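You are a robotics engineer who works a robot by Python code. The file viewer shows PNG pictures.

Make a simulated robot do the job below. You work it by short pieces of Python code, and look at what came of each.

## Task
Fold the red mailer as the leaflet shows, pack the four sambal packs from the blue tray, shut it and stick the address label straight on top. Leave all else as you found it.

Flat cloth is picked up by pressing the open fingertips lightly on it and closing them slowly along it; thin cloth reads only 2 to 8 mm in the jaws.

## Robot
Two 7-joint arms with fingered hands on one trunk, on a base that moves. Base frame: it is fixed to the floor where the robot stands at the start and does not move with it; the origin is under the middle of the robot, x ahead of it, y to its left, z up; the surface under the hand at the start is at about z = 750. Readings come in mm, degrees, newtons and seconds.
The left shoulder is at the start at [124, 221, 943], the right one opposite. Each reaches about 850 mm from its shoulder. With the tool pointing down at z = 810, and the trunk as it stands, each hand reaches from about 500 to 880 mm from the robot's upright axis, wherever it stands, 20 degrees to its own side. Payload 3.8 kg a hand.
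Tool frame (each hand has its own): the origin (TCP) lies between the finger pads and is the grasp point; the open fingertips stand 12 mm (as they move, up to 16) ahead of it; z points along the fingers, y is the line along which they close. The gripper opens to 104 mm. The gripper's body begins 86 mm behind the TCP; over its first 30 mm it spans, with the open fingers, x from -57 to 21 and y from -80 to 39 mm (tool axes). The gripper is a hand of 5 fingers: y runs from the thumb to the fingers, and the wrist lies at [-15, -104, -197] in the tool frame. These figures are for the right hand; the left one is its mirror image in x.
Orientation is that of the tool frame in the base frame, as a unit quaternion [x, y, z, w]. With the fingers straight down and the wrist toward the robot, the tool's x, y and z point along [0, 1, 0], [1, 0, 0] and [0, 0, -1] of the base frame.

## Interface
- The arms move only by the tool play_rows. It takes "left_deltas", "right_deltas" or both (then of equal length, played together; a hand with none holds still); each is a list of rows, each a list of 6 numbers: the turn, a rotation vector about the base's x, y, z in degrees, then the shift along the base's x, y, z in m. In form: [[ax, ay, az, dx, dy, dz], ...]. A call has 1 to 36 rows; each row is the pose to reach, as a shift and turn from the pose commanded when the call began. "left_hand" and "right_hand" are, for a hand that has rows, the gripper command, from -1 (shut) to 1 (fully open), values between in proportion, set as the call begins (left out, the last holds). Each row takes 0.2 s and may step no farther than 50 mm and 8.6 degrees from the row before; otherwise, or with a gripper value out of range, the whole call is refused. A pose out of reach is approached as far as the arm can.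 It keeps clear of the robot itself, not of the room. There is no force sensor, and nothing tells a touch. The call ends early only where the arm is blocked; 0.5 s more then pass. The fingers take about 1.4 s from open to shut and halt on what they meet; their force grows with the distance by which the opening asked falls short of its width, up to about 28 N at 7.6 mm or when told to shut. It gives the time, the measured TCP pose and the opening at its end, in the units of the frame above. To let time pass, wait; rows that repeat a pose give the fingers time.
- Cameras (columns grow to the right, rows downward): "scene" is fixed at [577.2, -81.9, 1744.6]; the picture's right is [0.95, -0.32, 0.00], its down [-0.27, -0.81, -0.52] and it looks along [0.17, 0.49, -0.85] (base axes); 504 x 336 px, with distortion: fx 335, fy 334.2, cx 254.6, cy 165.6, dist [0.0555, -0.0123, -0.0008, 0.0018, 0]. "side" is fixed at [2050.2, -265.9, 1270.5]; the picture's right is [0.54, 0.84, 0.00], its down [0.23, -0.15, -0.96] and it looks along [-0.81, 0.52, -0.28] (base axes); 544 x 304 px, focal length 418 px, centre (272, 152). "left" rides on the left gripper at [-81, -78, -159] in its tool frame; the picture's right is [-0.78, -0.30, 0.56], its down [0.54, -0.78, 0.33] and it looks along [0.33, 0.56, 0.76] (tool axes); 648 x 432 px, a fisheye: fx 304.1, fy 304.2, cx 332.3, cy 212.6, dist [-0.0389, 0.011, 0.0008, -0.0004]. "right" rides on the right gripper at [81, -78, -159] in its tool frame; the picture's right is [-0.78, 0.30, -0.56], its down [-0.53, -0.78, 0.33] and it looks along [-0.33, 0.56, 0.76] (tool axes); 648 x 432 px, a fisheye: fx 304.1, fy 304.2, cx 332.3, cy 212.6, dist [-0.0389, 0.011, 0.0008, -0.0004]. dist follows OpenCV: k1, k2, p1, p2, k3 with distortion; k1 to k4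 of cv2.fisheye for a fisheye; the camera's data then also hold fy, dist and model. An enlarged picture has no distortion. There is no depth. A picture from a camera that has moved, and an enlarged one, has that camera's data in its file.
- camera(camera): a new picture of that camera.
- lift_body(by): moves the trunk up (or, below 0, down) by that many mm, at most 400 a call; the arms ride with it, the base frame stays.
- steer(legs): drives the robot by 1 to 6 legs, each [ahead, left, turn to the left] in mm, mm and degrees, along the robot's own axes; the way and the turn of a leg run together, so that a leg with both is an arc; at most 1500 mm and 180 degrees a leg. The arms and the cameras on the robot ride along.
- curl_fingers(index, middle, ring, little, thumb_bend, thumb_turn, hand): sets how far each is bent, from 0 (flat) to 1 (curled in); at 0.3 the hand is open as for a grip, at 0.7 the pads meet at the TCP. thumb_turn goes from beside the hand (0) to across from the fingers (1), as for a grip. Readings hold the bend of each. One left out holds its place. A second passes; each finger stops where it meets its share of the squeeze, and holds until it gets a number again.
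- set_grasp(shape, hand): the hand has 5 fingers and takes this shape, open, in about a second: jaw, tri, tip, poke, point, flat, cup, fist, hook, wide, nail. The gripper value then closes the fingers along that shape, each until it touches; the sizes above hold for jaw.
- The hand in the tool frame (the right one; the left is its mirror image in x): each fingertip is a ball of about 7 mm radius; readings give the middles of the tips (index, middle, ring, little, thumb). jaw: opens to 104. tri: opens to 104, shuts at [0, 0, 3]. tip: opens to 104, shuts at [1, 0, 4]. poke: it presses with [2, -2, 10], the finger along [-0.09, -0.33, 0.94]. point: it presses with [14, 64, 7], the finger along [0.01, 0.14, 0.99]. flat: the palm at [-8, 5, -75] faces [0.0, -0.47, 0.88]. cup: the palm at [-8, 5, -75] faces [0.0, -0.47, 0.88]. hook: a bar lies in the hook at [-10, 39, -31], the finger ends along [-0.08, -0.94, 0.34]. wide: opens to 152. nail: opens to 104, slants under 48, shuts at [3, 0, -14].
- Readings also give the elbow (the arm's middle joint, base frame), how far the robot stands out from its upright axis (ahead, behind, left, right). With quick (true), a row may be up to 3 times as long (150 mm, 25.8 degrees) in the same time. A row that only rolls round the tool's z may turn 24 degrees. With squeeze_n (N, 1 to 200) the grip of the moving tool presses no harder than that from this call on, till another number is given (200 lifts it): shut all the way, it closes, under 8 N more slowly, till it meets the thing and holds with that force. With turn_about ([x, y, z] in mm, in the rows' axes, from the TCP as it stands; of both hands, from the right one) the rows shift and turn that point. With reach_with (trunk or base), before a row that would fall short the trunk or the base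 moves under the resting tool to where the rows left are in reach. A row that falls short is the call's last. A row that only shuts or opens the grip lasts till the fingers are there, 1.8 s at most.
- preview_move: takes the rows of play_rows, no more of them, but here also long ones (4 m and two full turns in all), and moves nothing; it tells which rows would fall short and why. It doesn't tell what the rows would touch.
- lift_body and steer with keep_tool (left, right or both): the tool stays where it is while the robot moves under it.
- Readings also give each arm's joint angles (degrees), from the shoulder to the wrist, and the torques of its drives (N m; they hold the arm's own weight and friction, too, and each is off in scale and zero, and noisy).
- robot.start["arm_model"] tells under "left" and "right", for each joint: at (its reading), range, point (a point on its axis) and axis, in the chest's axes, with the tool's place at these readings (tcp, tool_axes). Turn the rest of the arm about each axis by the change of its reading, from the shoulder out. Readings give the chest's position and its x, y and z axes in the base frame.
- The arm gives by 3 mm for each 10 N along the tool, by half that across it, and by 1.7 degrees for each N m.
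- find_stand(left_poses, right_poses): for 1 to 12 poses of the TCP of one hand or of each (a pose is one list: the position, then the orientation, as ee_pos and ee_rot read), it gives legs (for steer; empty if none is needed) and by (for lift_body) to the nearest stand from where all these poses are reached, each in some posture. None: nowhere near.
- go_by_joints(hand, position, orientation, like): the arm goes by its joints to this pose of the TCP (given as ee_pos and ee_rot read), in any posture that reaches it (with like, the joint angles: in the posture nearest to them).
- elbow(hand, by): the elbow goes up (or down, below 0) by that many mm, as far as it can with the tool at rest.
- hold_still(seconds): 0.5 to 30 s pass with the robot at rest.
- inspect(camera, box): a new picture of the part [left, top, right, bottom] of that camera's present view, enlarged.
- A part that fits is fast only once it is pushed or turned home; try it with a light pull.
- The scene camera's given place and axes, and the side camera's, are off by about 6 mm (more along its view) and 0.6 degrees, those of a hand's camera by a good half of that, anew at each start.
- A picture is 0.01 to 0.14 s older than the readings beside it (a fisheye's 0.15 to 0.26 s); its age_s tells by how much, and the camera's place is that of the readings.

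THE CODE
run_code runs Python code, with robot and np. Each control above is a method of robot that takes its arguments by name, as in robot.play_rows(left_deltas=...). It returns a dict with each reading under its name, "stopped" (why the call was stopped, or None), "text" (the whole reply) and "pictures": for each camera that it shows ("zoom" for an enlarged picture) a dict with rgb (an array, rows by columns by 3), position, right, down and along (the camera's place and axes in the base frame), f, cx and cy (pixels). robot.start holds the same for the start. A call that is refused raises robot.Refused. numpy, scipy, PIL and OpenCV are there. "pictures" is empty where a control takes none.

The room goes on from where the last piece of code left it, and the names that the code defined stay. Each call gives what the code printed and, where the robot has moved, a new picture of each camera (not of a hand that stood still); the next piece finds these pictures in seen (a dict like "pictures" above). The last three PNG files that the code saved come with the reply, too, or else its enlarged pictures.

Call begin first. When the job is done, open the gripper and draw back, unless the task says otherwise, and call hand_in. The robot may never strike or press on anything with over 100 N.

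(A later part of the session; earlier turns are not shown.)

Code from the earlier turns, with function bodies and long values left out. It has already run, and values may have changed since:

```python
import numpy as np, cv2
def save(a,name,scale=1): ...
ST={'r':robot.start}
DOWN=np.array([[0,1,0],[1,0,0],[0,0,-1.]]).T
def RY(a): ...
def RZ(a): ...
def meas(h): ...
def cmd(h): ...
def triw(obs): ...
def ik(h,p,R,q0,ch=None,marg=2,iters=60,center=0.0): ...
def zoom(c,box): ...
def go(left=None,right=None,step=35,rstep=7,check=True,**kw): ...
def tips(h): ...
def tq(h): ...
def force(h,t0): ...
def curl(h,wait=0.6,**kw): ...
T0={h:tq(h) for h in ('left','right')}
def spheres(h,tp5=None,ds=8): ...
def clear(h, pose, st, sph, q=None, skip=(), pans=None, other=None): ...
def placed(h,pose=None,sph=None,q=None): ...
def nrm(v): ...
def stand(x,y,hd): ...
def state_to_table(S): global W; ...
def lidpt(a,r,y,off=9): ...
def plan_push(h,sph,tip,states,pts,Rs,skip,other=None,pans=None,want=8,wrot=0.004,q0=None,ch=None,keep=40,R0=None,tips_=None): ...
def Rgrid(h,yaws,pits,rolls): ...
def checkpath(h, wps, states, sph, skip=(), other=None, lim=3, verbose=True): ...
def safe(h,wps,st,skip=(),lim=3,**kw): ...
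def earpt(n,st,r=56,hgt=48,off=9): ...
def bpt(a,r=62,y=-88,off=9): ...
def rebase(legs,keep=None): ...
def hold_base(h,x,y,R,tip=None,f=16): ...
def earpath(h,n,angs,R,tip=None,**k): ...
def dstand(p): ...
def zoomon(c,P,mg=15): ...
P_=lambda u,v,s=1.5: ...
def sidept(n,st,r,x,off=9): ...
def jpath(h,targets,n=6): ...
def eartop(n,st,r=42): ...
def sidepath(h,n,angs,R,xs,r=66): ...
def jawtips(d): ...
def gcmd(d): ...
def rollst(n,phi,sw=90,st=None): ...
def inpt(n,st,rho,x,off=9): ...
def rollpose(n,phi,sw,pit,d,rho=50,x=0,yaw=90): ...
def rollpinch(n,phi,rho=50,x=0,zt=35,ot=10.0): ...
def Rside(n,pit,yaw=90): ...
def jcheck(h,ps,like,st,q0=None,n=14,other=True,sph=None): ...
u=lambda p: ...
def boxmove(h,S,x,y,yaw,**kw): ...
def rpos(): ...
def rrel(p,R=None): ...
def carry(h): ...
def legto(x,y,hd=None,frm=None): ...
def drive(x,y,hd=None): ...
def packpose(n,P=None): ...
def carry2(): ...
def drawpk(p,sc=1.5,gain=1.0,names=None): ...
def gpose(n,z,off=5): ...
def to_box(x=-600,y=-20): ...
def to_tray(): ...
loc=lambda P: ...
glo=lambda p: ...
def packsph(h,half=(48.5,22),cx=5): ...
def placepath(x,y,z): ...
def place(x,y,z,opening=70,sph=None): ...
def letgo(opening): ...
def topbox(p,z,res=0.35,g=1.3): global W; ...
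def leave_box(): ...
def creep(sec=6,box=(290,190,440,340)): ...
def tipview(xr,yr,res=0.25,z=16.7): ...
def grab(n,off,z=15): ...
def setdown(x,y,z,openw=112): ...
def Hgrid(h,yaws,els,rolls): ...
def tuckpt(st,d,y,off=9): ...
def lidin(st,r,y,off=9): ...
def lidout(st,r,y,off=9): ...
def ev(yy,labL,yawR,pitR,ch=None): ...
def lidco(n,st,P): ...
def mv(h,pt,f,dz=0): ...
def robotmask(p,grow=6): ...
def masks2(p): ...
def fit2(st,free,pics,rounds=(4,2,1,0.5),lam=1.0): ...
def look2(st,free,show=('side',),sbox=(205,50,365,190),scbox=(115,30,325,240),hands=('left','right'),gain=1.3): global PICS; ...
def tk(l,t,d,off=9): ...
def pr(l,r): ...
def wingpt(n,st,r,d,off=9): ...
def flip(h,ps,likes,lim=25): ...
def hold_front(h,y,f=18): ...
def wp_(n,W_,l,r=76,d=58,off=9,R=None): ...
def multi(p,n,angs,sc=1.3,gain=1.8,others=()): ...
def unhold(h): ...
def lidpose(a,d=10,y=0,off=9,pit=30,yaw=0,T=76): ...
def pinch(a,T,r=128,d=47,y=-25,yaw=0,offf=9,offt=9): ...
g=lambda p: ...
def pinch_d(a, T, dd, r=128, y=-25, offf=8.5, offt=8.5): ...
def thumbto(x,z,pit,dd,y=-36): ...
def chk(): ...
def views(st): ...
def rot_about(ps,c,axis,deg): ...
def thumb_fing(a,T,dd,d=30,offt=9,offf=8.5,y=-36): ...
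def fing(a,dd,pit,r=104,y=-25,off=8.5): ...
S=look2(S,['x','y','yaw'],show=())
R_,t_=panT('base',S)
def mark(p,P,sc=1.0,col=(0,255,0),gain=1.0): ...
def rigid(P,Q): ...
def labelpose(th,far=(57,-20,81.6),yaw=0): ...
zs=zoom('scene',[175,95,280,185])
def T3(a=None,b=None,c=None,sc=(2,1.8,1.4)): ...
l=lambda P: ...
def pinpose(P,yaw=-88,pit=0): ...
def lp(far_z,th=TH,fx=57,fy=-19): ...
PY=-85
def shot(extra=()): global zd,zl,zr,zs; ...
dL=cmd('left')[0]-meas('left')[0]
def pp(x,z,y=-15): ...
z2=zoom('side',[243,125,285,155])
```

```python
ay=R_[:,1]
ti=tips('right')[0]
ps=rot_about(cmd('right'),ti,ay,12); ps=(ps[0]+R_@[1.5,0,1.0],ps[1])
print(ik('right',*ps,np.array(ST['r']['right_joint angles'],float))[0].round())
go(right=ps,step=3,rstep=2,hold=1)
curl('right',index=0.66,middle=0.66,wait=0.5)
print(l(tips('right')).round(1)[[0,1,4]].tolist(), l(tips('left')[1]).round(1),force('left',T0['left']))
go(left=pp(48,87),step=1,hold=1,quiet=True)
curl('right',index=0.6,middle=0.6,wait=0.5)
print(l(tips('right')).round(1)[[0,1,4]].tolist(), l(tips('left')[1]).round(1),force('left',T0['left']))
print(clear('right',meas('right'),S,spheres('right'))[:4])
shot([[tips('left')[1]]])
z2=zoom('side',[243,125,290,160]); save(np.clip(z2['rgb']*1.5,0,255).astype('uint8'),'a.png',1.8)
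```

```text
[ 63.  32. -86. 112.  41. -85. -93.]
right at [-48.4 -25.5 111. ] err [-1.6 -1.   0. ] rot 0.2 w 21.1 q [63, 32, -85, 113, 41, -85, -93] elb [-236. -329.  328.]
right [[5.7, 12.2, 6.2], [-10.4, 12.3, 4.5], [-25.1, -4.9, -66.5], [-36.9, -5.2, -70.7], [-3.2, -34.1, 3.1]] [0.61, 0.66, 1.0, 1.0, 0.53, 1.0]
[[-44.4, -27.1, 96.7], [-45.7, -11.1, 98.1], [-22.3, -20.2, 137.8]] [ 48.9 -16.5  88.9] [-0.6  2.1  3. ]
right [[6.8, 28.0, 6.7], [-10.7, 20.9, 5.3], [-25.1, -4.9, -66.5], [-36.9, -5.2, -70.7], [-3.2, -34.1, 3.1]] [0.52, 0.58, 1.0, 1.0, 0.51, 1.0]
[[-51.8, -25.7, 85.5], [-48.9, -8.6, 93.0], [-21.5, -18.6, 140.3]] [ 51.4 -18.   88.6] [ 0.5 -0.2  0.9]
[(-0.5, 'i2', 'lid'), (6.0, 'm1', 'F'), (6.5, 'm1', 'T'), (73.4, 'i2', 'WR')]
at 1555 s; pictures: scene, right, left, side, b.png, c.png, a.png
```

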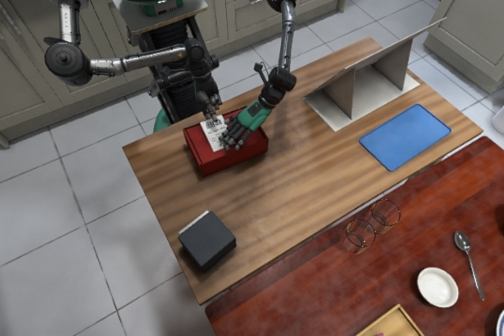

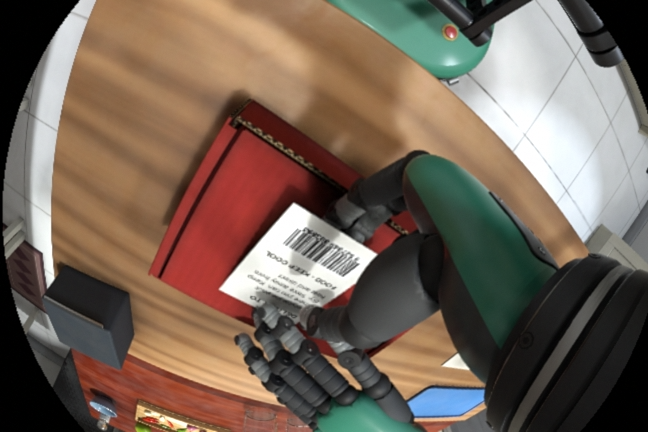

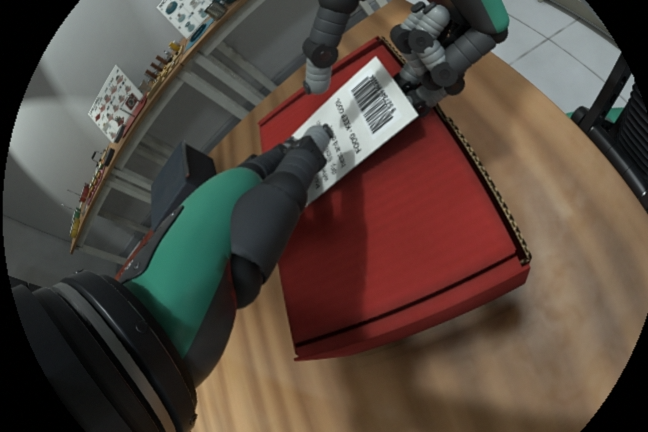

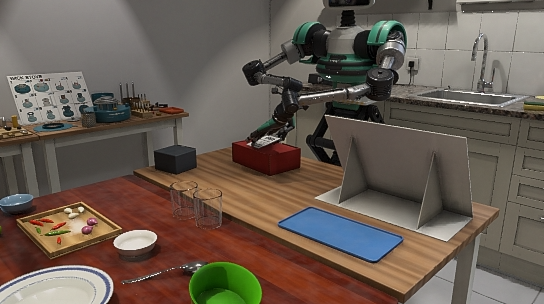

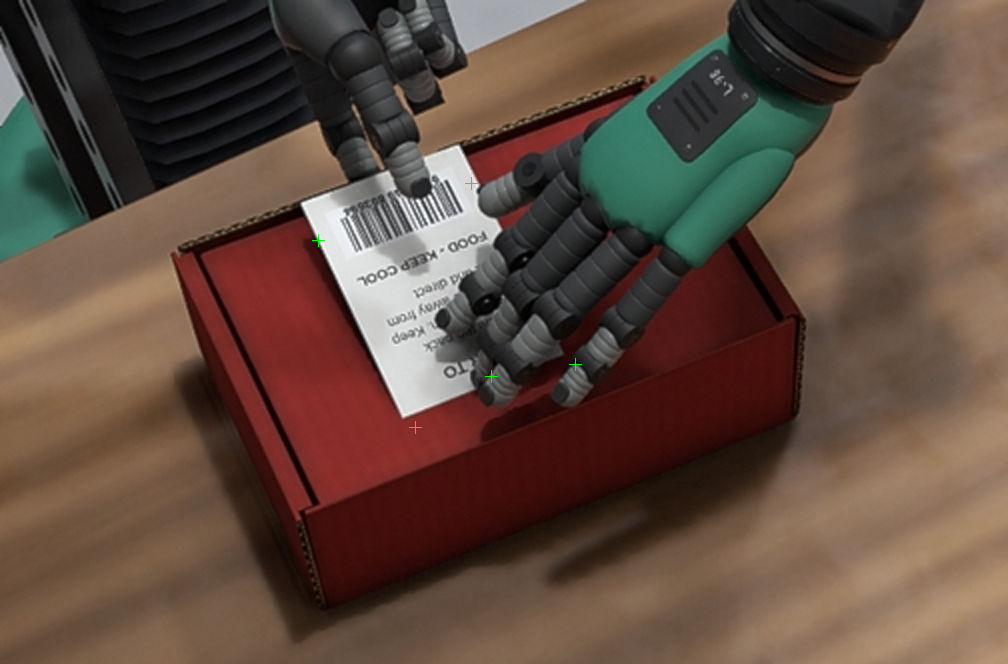

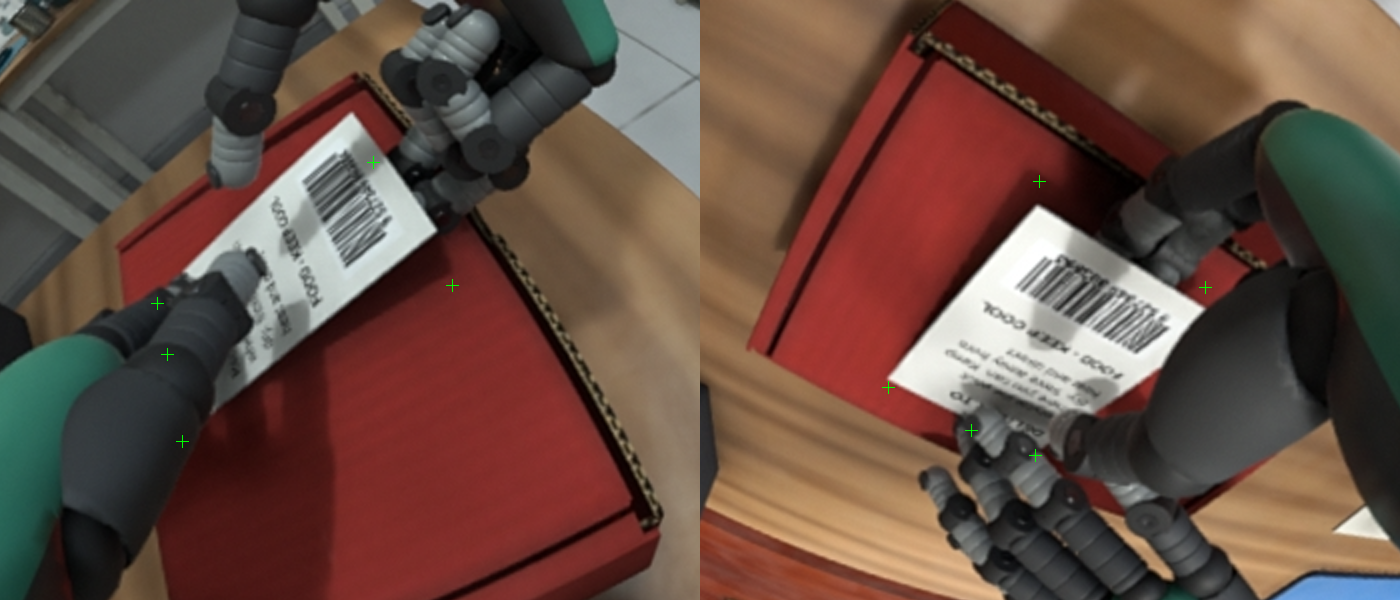

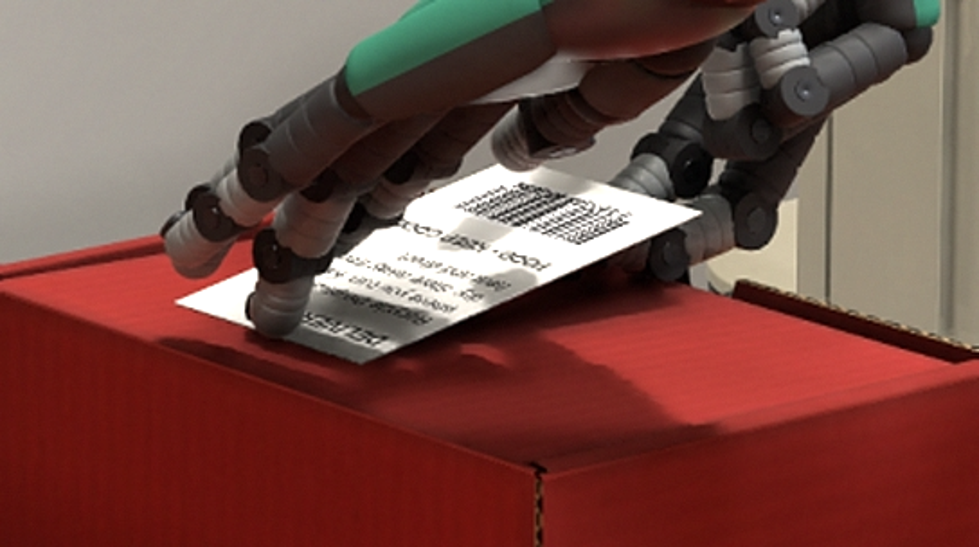

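```python
go(left=pp(50,103),step=3,hold=1,quiet=True)
p,R=cmd('right')
go(right=[(p+[0,0,1.5],R),(p+R_@[8,1.5,1.5],R)],step=1.5,hold=3)
print(l(tips('right')).round(1)[[0,1,4]].tolist())
shot([[tips('left')[1]]])
z2=zoom('side',[243,125,290,160]); save(mark(z2,[g([57,-19+s*37.5,81.6]) for s in (-1,1)],1.8,gain=1.3),'a.png')
```

```text
right at [-41.2 -23.6 113.1] err [-2.5 -0.1  0.6] rot 0.1 w 47.6 q [63, 32, -85, 111, 42, -85, -94] elb [-235. -325.  327.]
[[-44.5, -24.2, 85.5], [-43.5, -8.3, 94.6], [-14.9, -17.8, 140.3]]
at 1559 s; pictures: scene, right, left, side, b.png, c.png, a.png
```

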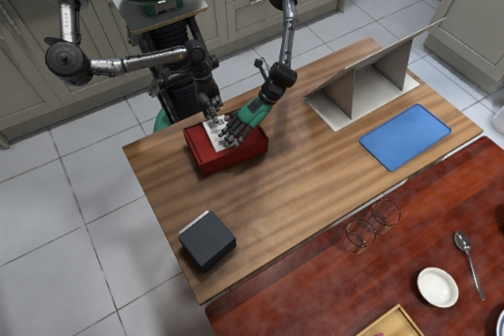

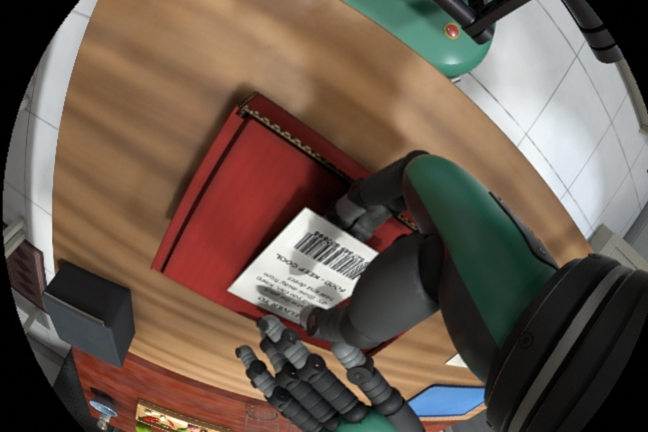

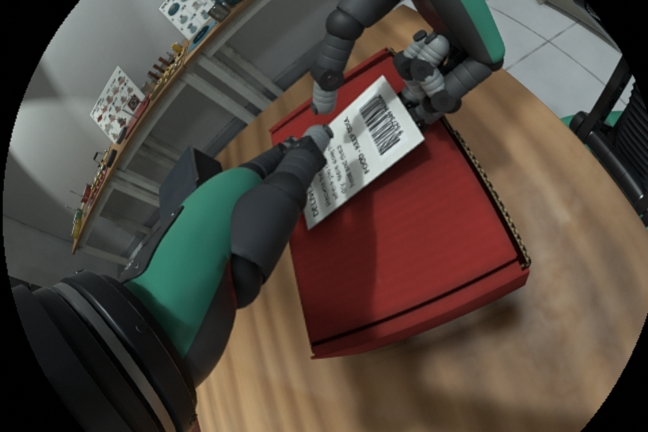

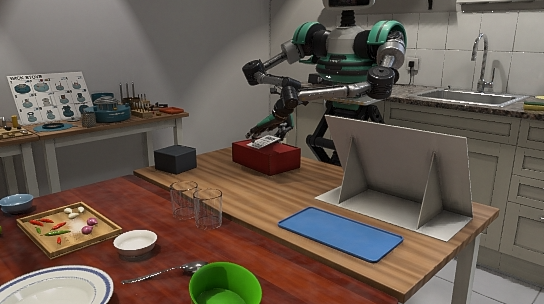

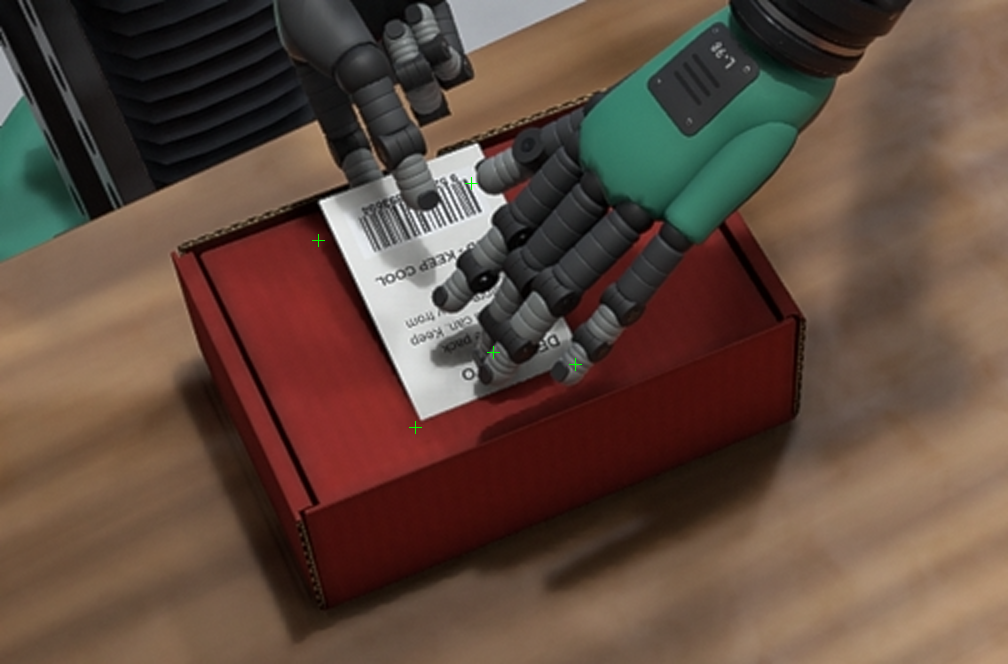

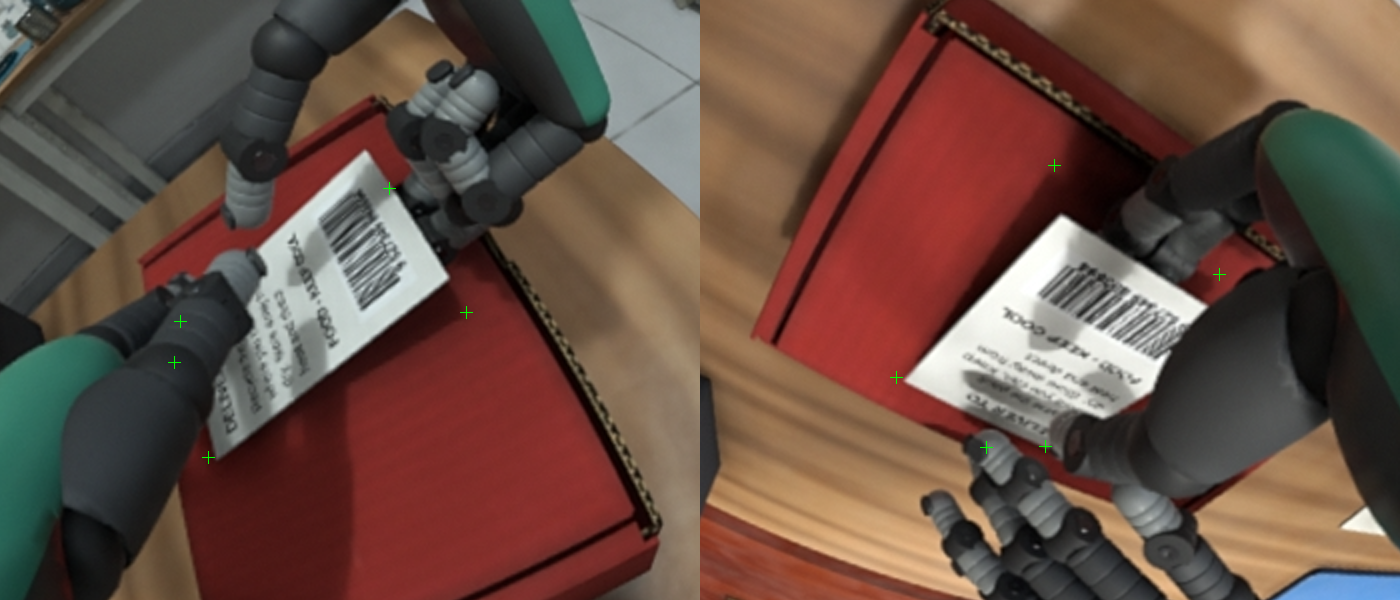

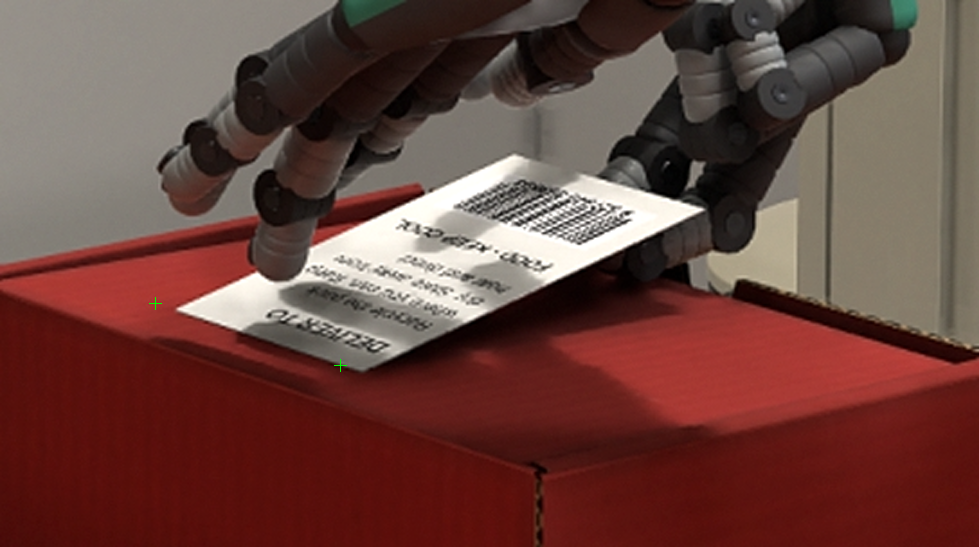

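```python
def tri2(a,b): return l(triw([(zs,(np.array(a)+.5)/2-.5),(z2,(np.array(b)+.5)/1.8-.5)])[0])
A_=tri2((478,143),(705,206)); B_=tri2((318,199),(516,154)); D_=tri2((421,420),(176,310))
print(A_.round(1),B_.round(1),D_.round(1))
print('near edge yaw',np.degrees(np.arctan2(-(A_-B_)[0],(A_-B_)[1])),'long edge yaw',np.degrees(np.arctan2((D_-B_)[1],(D_-B_)[0])))
```

```text
[-56.5  23.7 104.2] [-58.3 -52.4 103.2] [ 53.6 -52.3  80. ]
near edge yaw -1.4195140806009992 long edge yaw 0.04866309969895653
at 1559 s; pictures: none, as the robot has not moved
```

```python
go(left=pp(50,125),step=6,hold=1,quiet=True)
curl('left',middle=0.0,index=0.07,wait=0.8)
MT=np.array(ST['r']['left_fingertips'][0])
PY=-88
go(left=pp(41,112,y=-14),step=6,hold=2,quiet=True)
dL=cmd('left')[0]-meas('left')[0]+dL*0
p,R=cmd('right')
go(right=(p+R_@[3,0,0],R),step=1.5,hold=3)
print(l(tips('right')).round(1)[[0,1,4]].tolist(), l(tips('left')).round(1).tolist())
print([c for c in clear('left',pp(41,88,y=-14),S,spheres('left'),other=placed('right'))][:5])
shot([[tips('left')[0]]])
z2=zoom('side',[243,125,290,160]); save(mark(z2,[g([57,-19+s*37.5,81.6]) for s in (-1,1)],1.8,gain=1.3),'a.png')
```

```text
left [[-9.8, 88.9, -17.4], [11.3, 107.5, -20.8], [33.0, 97.8, -24.1], [54.8, 74.7, -35.1], [-41.3, 57.1, -47.3]] [0.05, 0.0, 0.01, 0.0, 0.32, 0.0]
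right at [-37.  -24.3 112.9] err [-1.2 -0.6  0.4] rot 0.3 w 47.3 q [64, 32, -85, 110, 42, -84, -95] elb [-236. -324.  329.]
[[-39.7, -24.6, 85.5], [-39.2, -8.6, 94.4], [-10.6, -18.3, 140.1]] [[40.4, -15.8, 112.5], [62.1, -33.6, 116.0], [83.5, -23.1, 119.3], [104.4, 0.8, 130.2], [7.7, 15.0, 142.2]]
[(-0.5, 'i2', 'lid'), (7.5, 'r2', 'B'), (31.1, 't2', 'other'), (67.1, 't0', 'WL'), (67.9, 't0', 'IL')]
at 1565 s; pictures: scene, right, left, side, b.png, c.png, a.png
```

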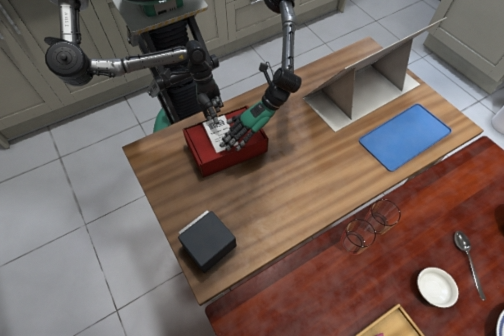

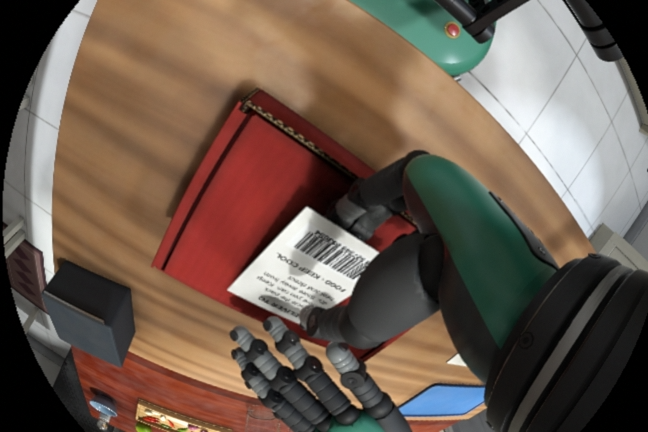

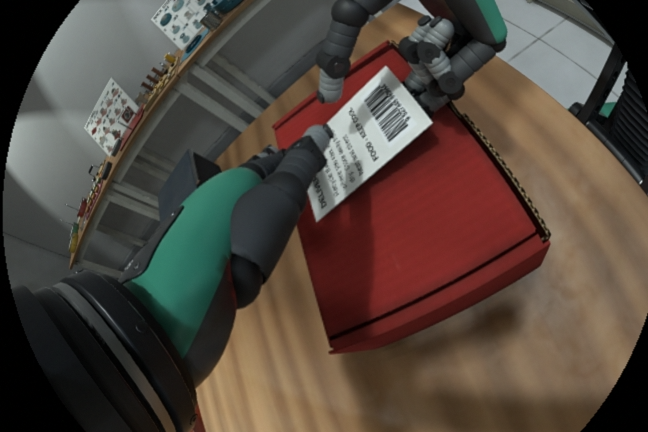

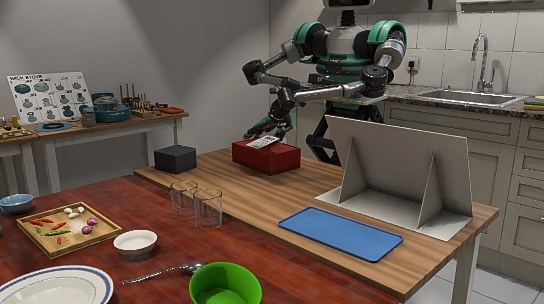

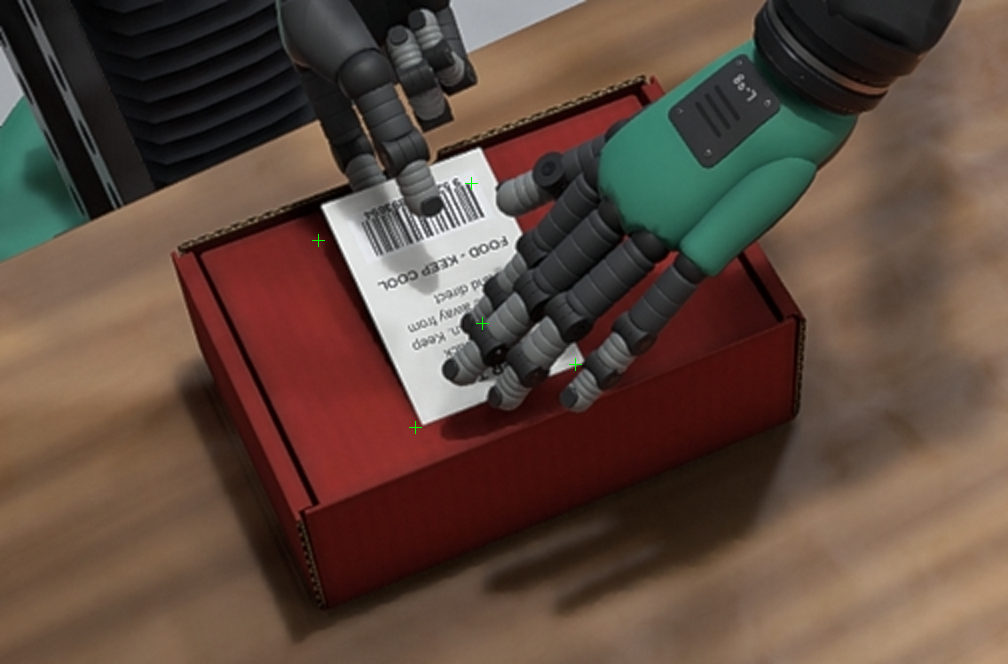

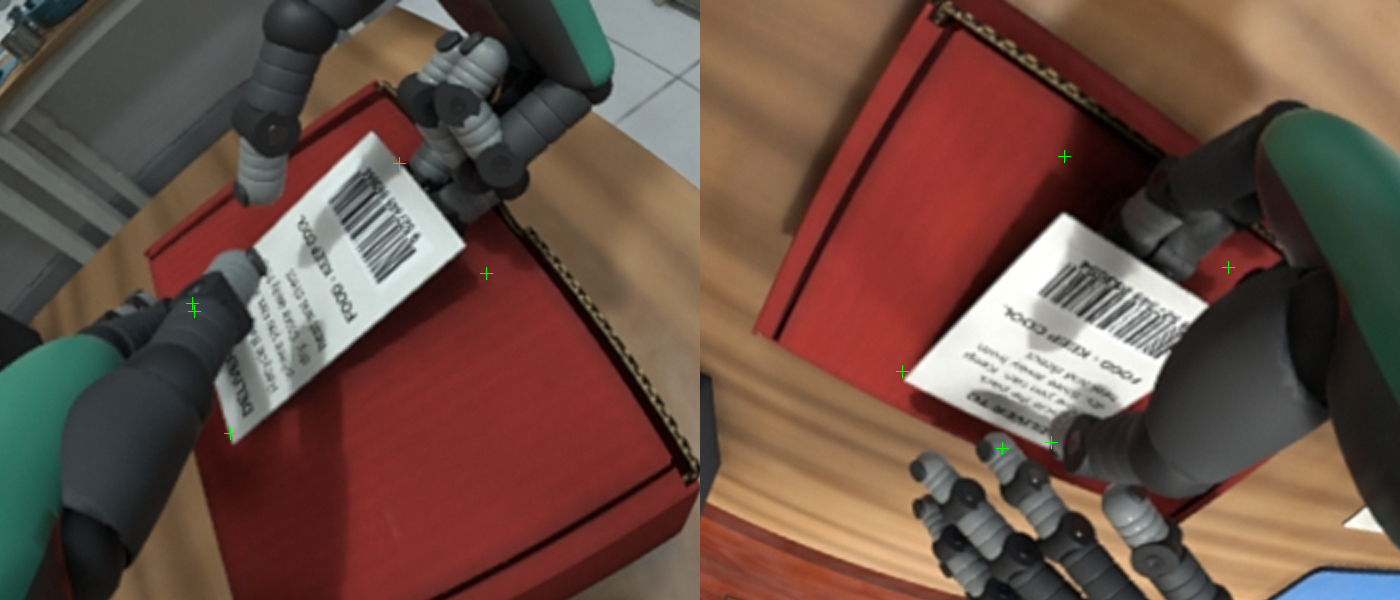

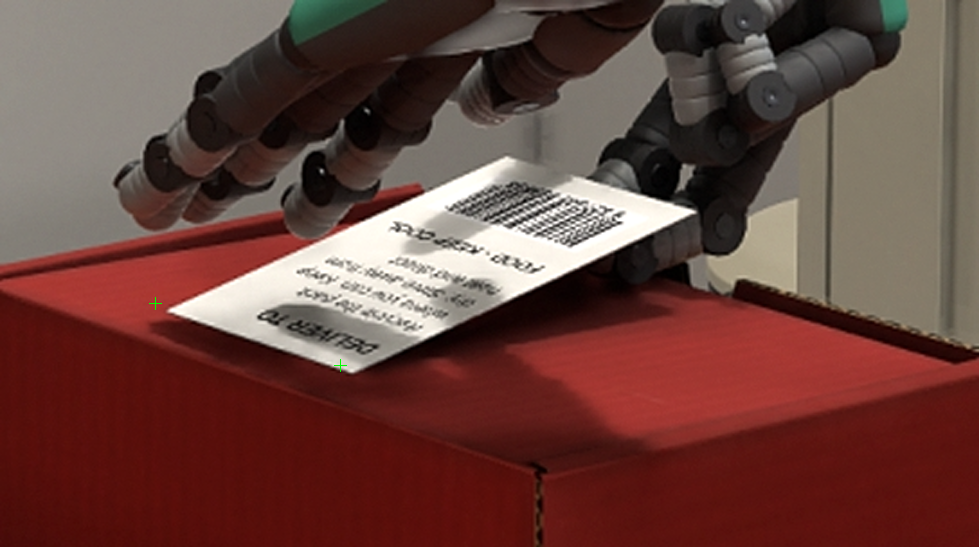

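```python
A_=tri2((481,148),(697,210)); B_=tri2((321,203),(507,156)); D_=tri2((422,425),(167,312)); C_=tri2((583,363),(353,374))
print(A_.round(1),B_.round(1),C_.round(1),D_.round(1))
print('yaws',[round(float(np.degrees(x)),2) for x in (np.arctan2(-(A_-B_)[0],(A_-B_)[1]),np.arctan2(-(C_-D_)[0],(C_-D_)[1]),np.arctan2((D_-B_)[1],(D_-B_)[0]),np.arctan2((C_-A_)[1],(C_-A_)[0]))])
def pp(x,z,y=-14):
    R=R_@RY(-6)@RZ(PY)@DOWN; return (g([x,y,z])-R@MT,R)
go(left=pp(41,104),step=3,hold=1,quiet=True); print(l(tips('left')).round(1).tolist())
go(left=pp(41,98),step=1.5,hold=2,quiet=True)
T0['left']=tq('left')
for z in (94,92,90,88.5):
    go(left=pp(41,z),step=1.2,hold=2,quiet=True); f=force('left',T0['left']); print(z,l(meas('left')[0]).round(1),l(tips('left')[0]).round(1),f,ST['r']['left_bend'][0])
    if f[2]>4.5: break
shot([[tips('left')[0]]])
z2=zoom('side',[243,125,290,160]); save(mark(z2,[g([57,-19+s*37.5,81.6]) for s in (-1,1)],1.8,gain=1.3),'a.png')
```

```text
[-53.6  23.9 103.6] [-55.3 -52.1 103.3] [56.7 22.6 80. ] [ 56.1 -52.8  79.8]
yaws [-1.27, -0.5, -0.36, -0.66]
[[40.7, -14.8, 105.4], [62.0, -32.6, 111.2], [82.8, -22.1, 116.8], [102.5, 1.7, 130.0], [5.0, 15.8, 131.6]]
94 [50.  75.4 77.1] [ 41.6 -13.8  93.4] [-0.4  0.8  0.1] 0.05
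92 [50.8 74.2 77. ] [ 41.7 -17.2  93.6] [-1.   1.   0.6] 0.04
90 [50.1 74.8 72.6] [ 40.3 -20.4  94.3] [-1.1  1.4  0.5] 0.0
88.5 [50.  74.4 74.4] [ 41.1 -14.3  90.9] [-0.7  0.1  5.1] 0.07
at 1572 s; pictures: scene, left, side, b.png, c.png, a.png
```

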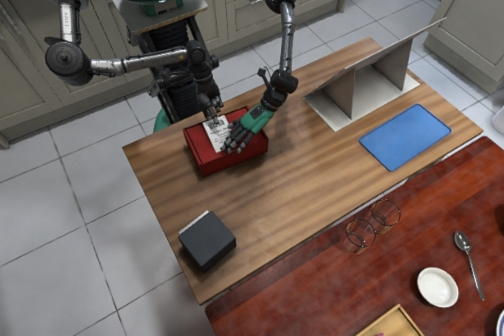

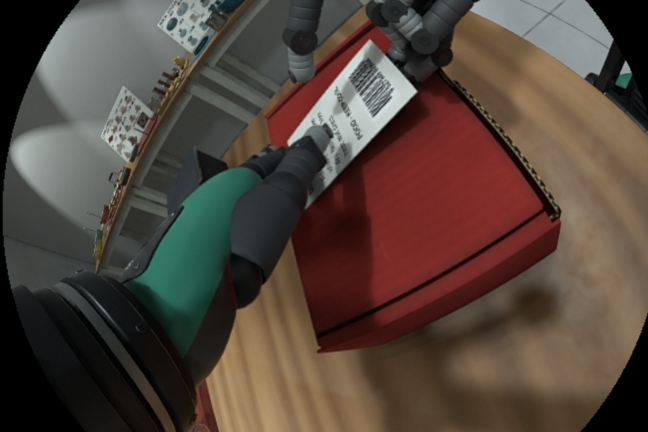

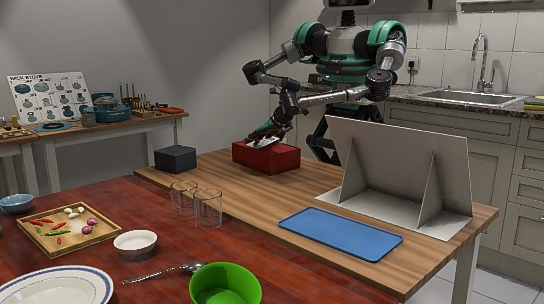

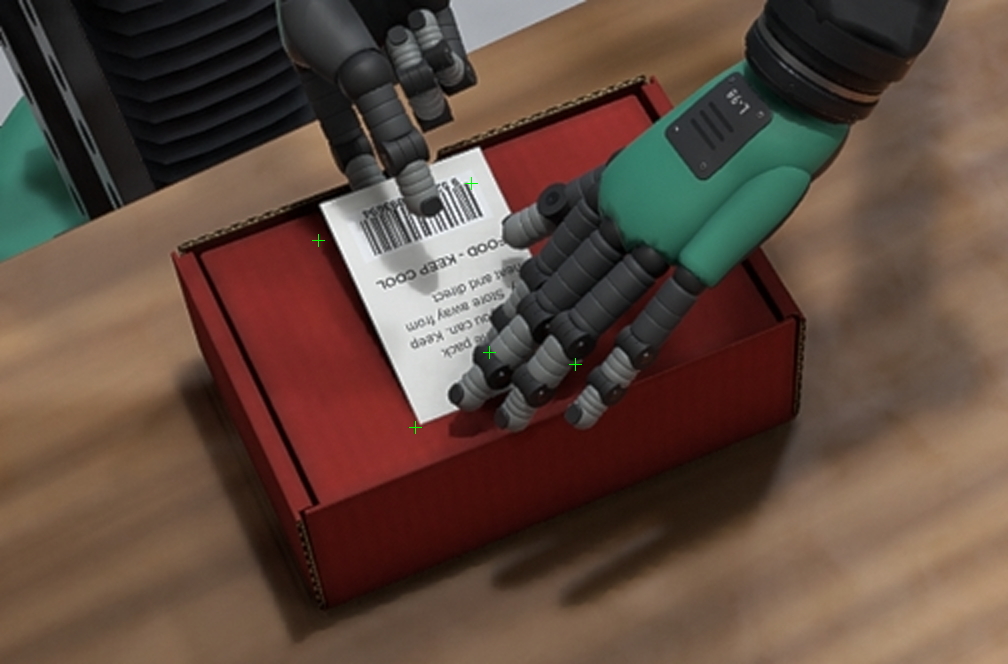

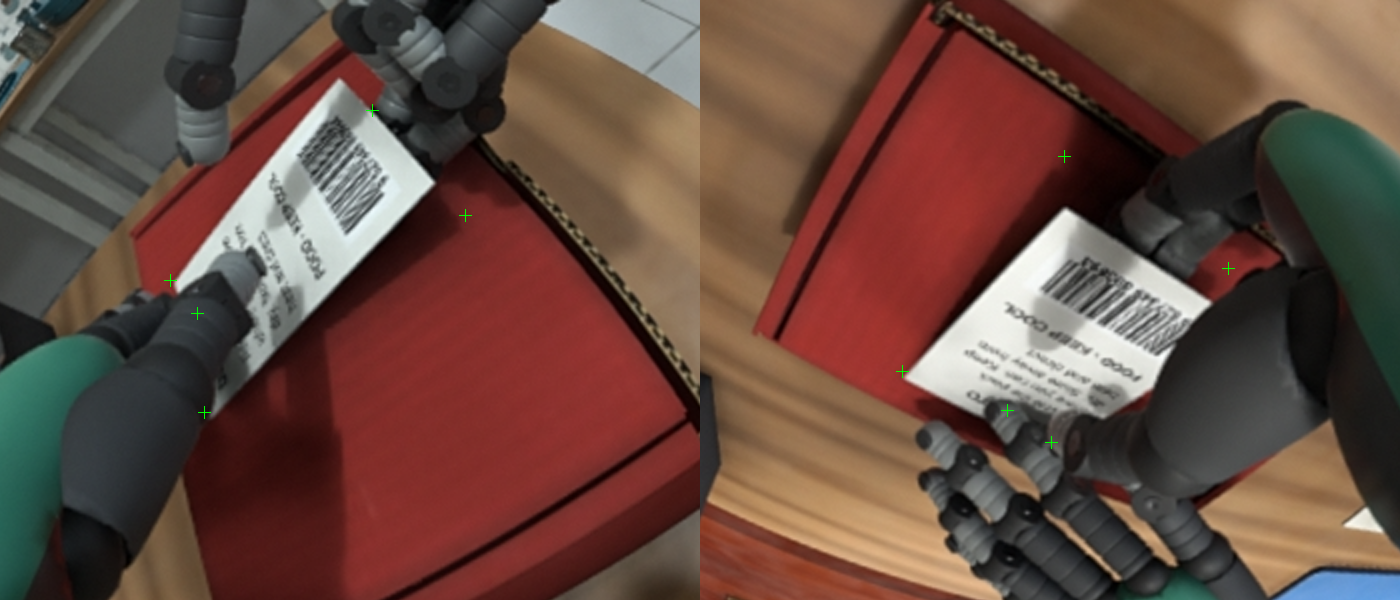

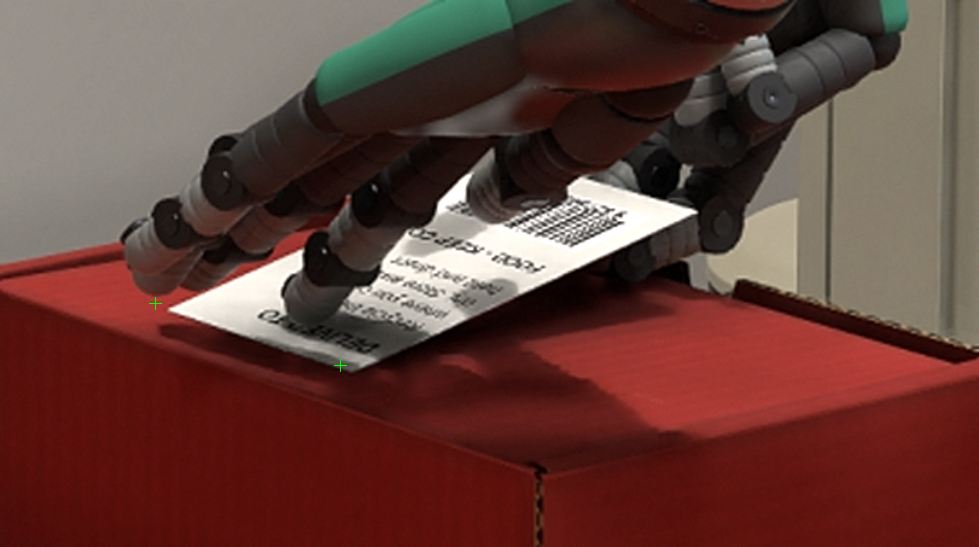

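```python
p,R=cmd('right')
go(right=[(p+R_@[-4,0,0.7],R),(p+R_@[-8,0,1.3],R),(p+R_@[-12,0,2],R)],left=[pp(41,88),pp(41,87.3),pp(41,86.5)],step=1.5,hold=2)
print(l(tips('right')).round(1)[[0,1]].tolist(), l(tips('left')[0]).round(1),force('left',T0['left']))
shot([[tips('left')[0]]])
z2=zoom('side',[243,125,290,160]); save(mark(z2,[g([57,-19+s*37.5,81.6]) for s in (-1,1)],1.8,gain=1.3),'a.png')
```

```text
left at [51.1 63.5 73.5] err [ 0.5 -1.5  3.6] rot 1.0 w 39.7 q [64, 24, -72, 62, 96, -59, -70] elb [-227.  337.  328.]
right at [-49.3 -22.1 115.4] err [-1.5  0.7  0.9] rot 0.3 w 49.8 q [63, 32, -85, 113, 41, -86, -93] elb [-237. -325.  330.]
[[-54.4, -23.2, 86.2], [-50.8, -7.1, 97.0]] [ 41.6 -15.4  90.6] [-1.   0.9  6.3]
at 1576 s; pictures: scene, right, left, side, b.png, c.png, a.png
```

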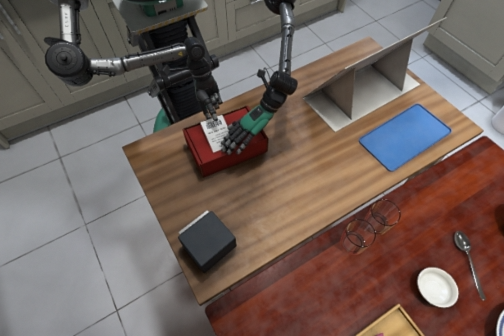

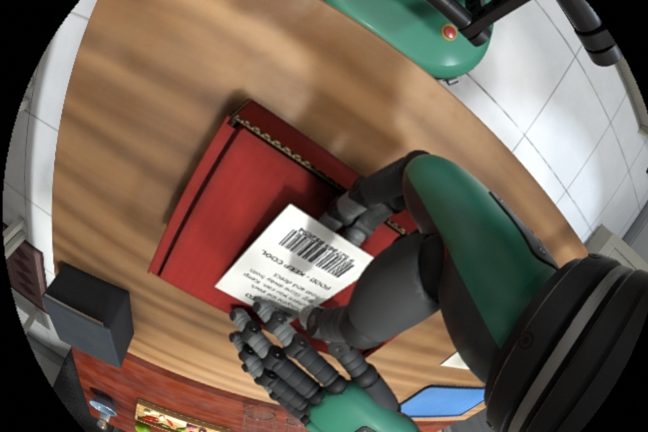

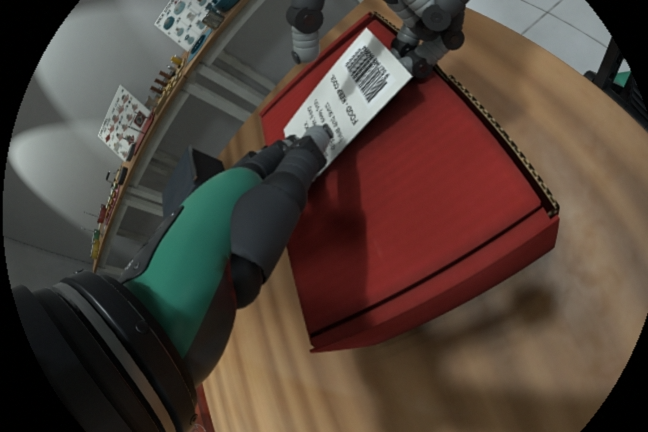

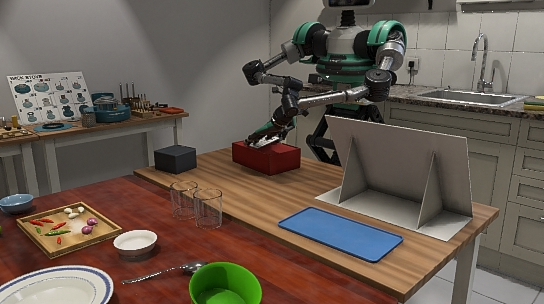

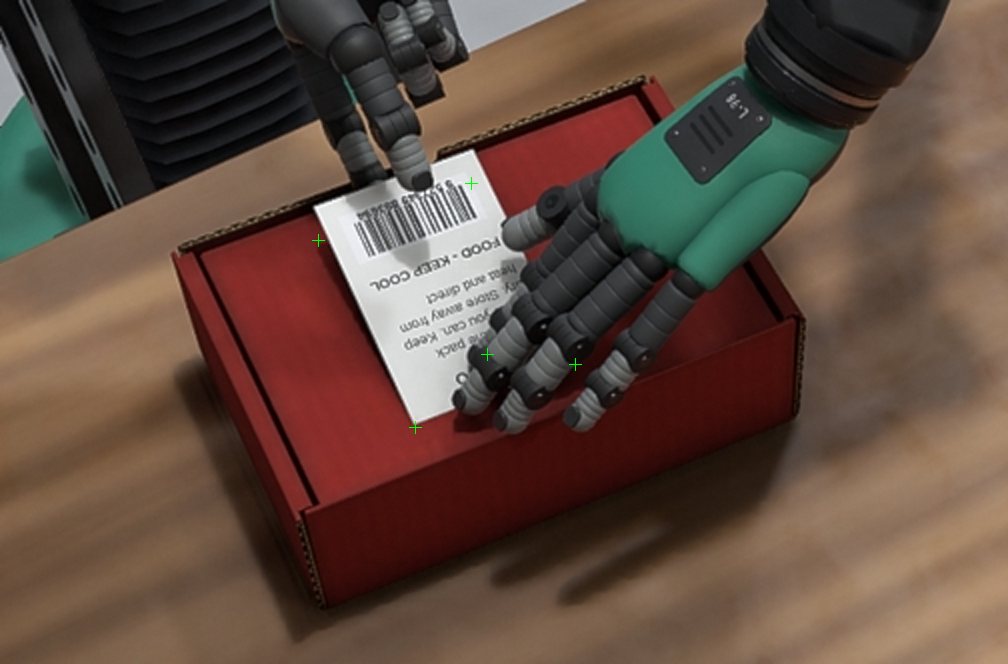

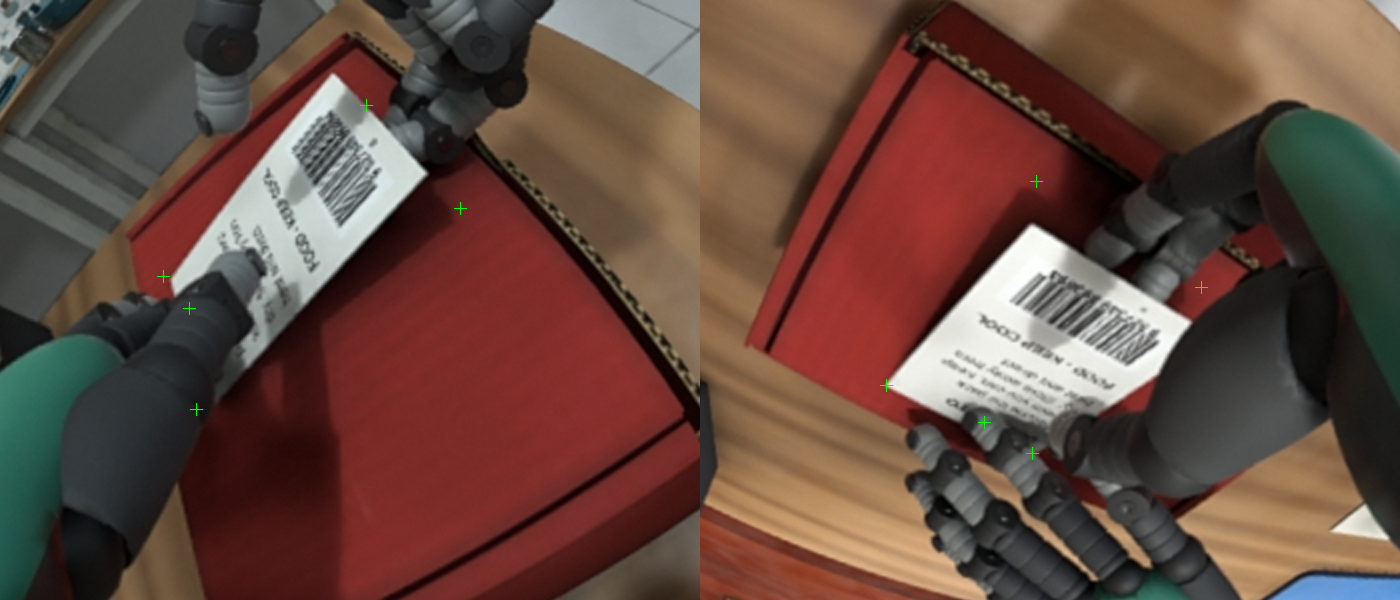

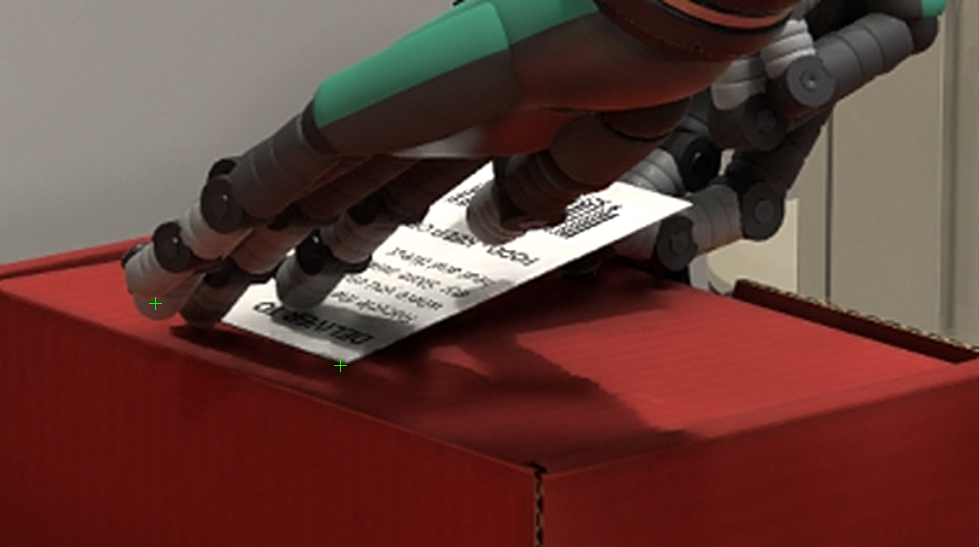

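```python
print(l(tips('left')).round(1).tolist(),ST['r']['left_bend'])
p,R=cmd('right')
go(right=[(p+R_@[-5,0,0.3],R),(p+R_@[-10,0,0.6],R),(p+R_@[-16,0,1.5],R)],left=[pp(41,86.5),pp(41,86),pp(41,85.5)],step=1.5,hold=3)
print(l(tips('right')).round(1)[[0,1]].tolist(), l(tips('left')).round(1).tolist(),force('left',T0['left']))
shot([[tips('left')[0]]])
z2=zoom('side',[243,125,290,160]); save(mark(z2,[g([57,-19+s*37.5,81.6]) for s in (-1,1)],1.8,gain=1.3),'a.png')
```

```text
[[41.6, -15.4, 90.6], [62.2, -31.4, 97.0], [83.4, -22.5, 102.9], [103.2, 1.5, 115.7], [5.8, 16.0, 117.3]] [0.06, 0.0, 0.01, 0.0, 0.32, 0.0]
left at [50.6 64.3 72.2] err [ 0.  -0.7  3.3] rot 0.8 w 39.8 q [64, 24, -72, 63, 96, -59, -70] elb [-226.  335.  332.]
right at [-65.4 -20.6 115.3] err [-1.7  1.1 -0.7] rot 0.3 w 51.4 q [62, 32, -86, 116, 40, -87, -91] elb [-238. -330.  325.]
[[-71.0, -22.3, 83.7], [-68.6, -5.2, 92.9]] [[42.2, -13.2, 87.4], [61.7, -30.7, 95.3], [83.0, -21.8, 101.3], [102.8, 2.2, 114.1], [5.4, 16.7, 116.0]] [-1.1  0.3  5.9]
at 1579 s; pictures: scene, right, side, b.png, c.png, a.png
```

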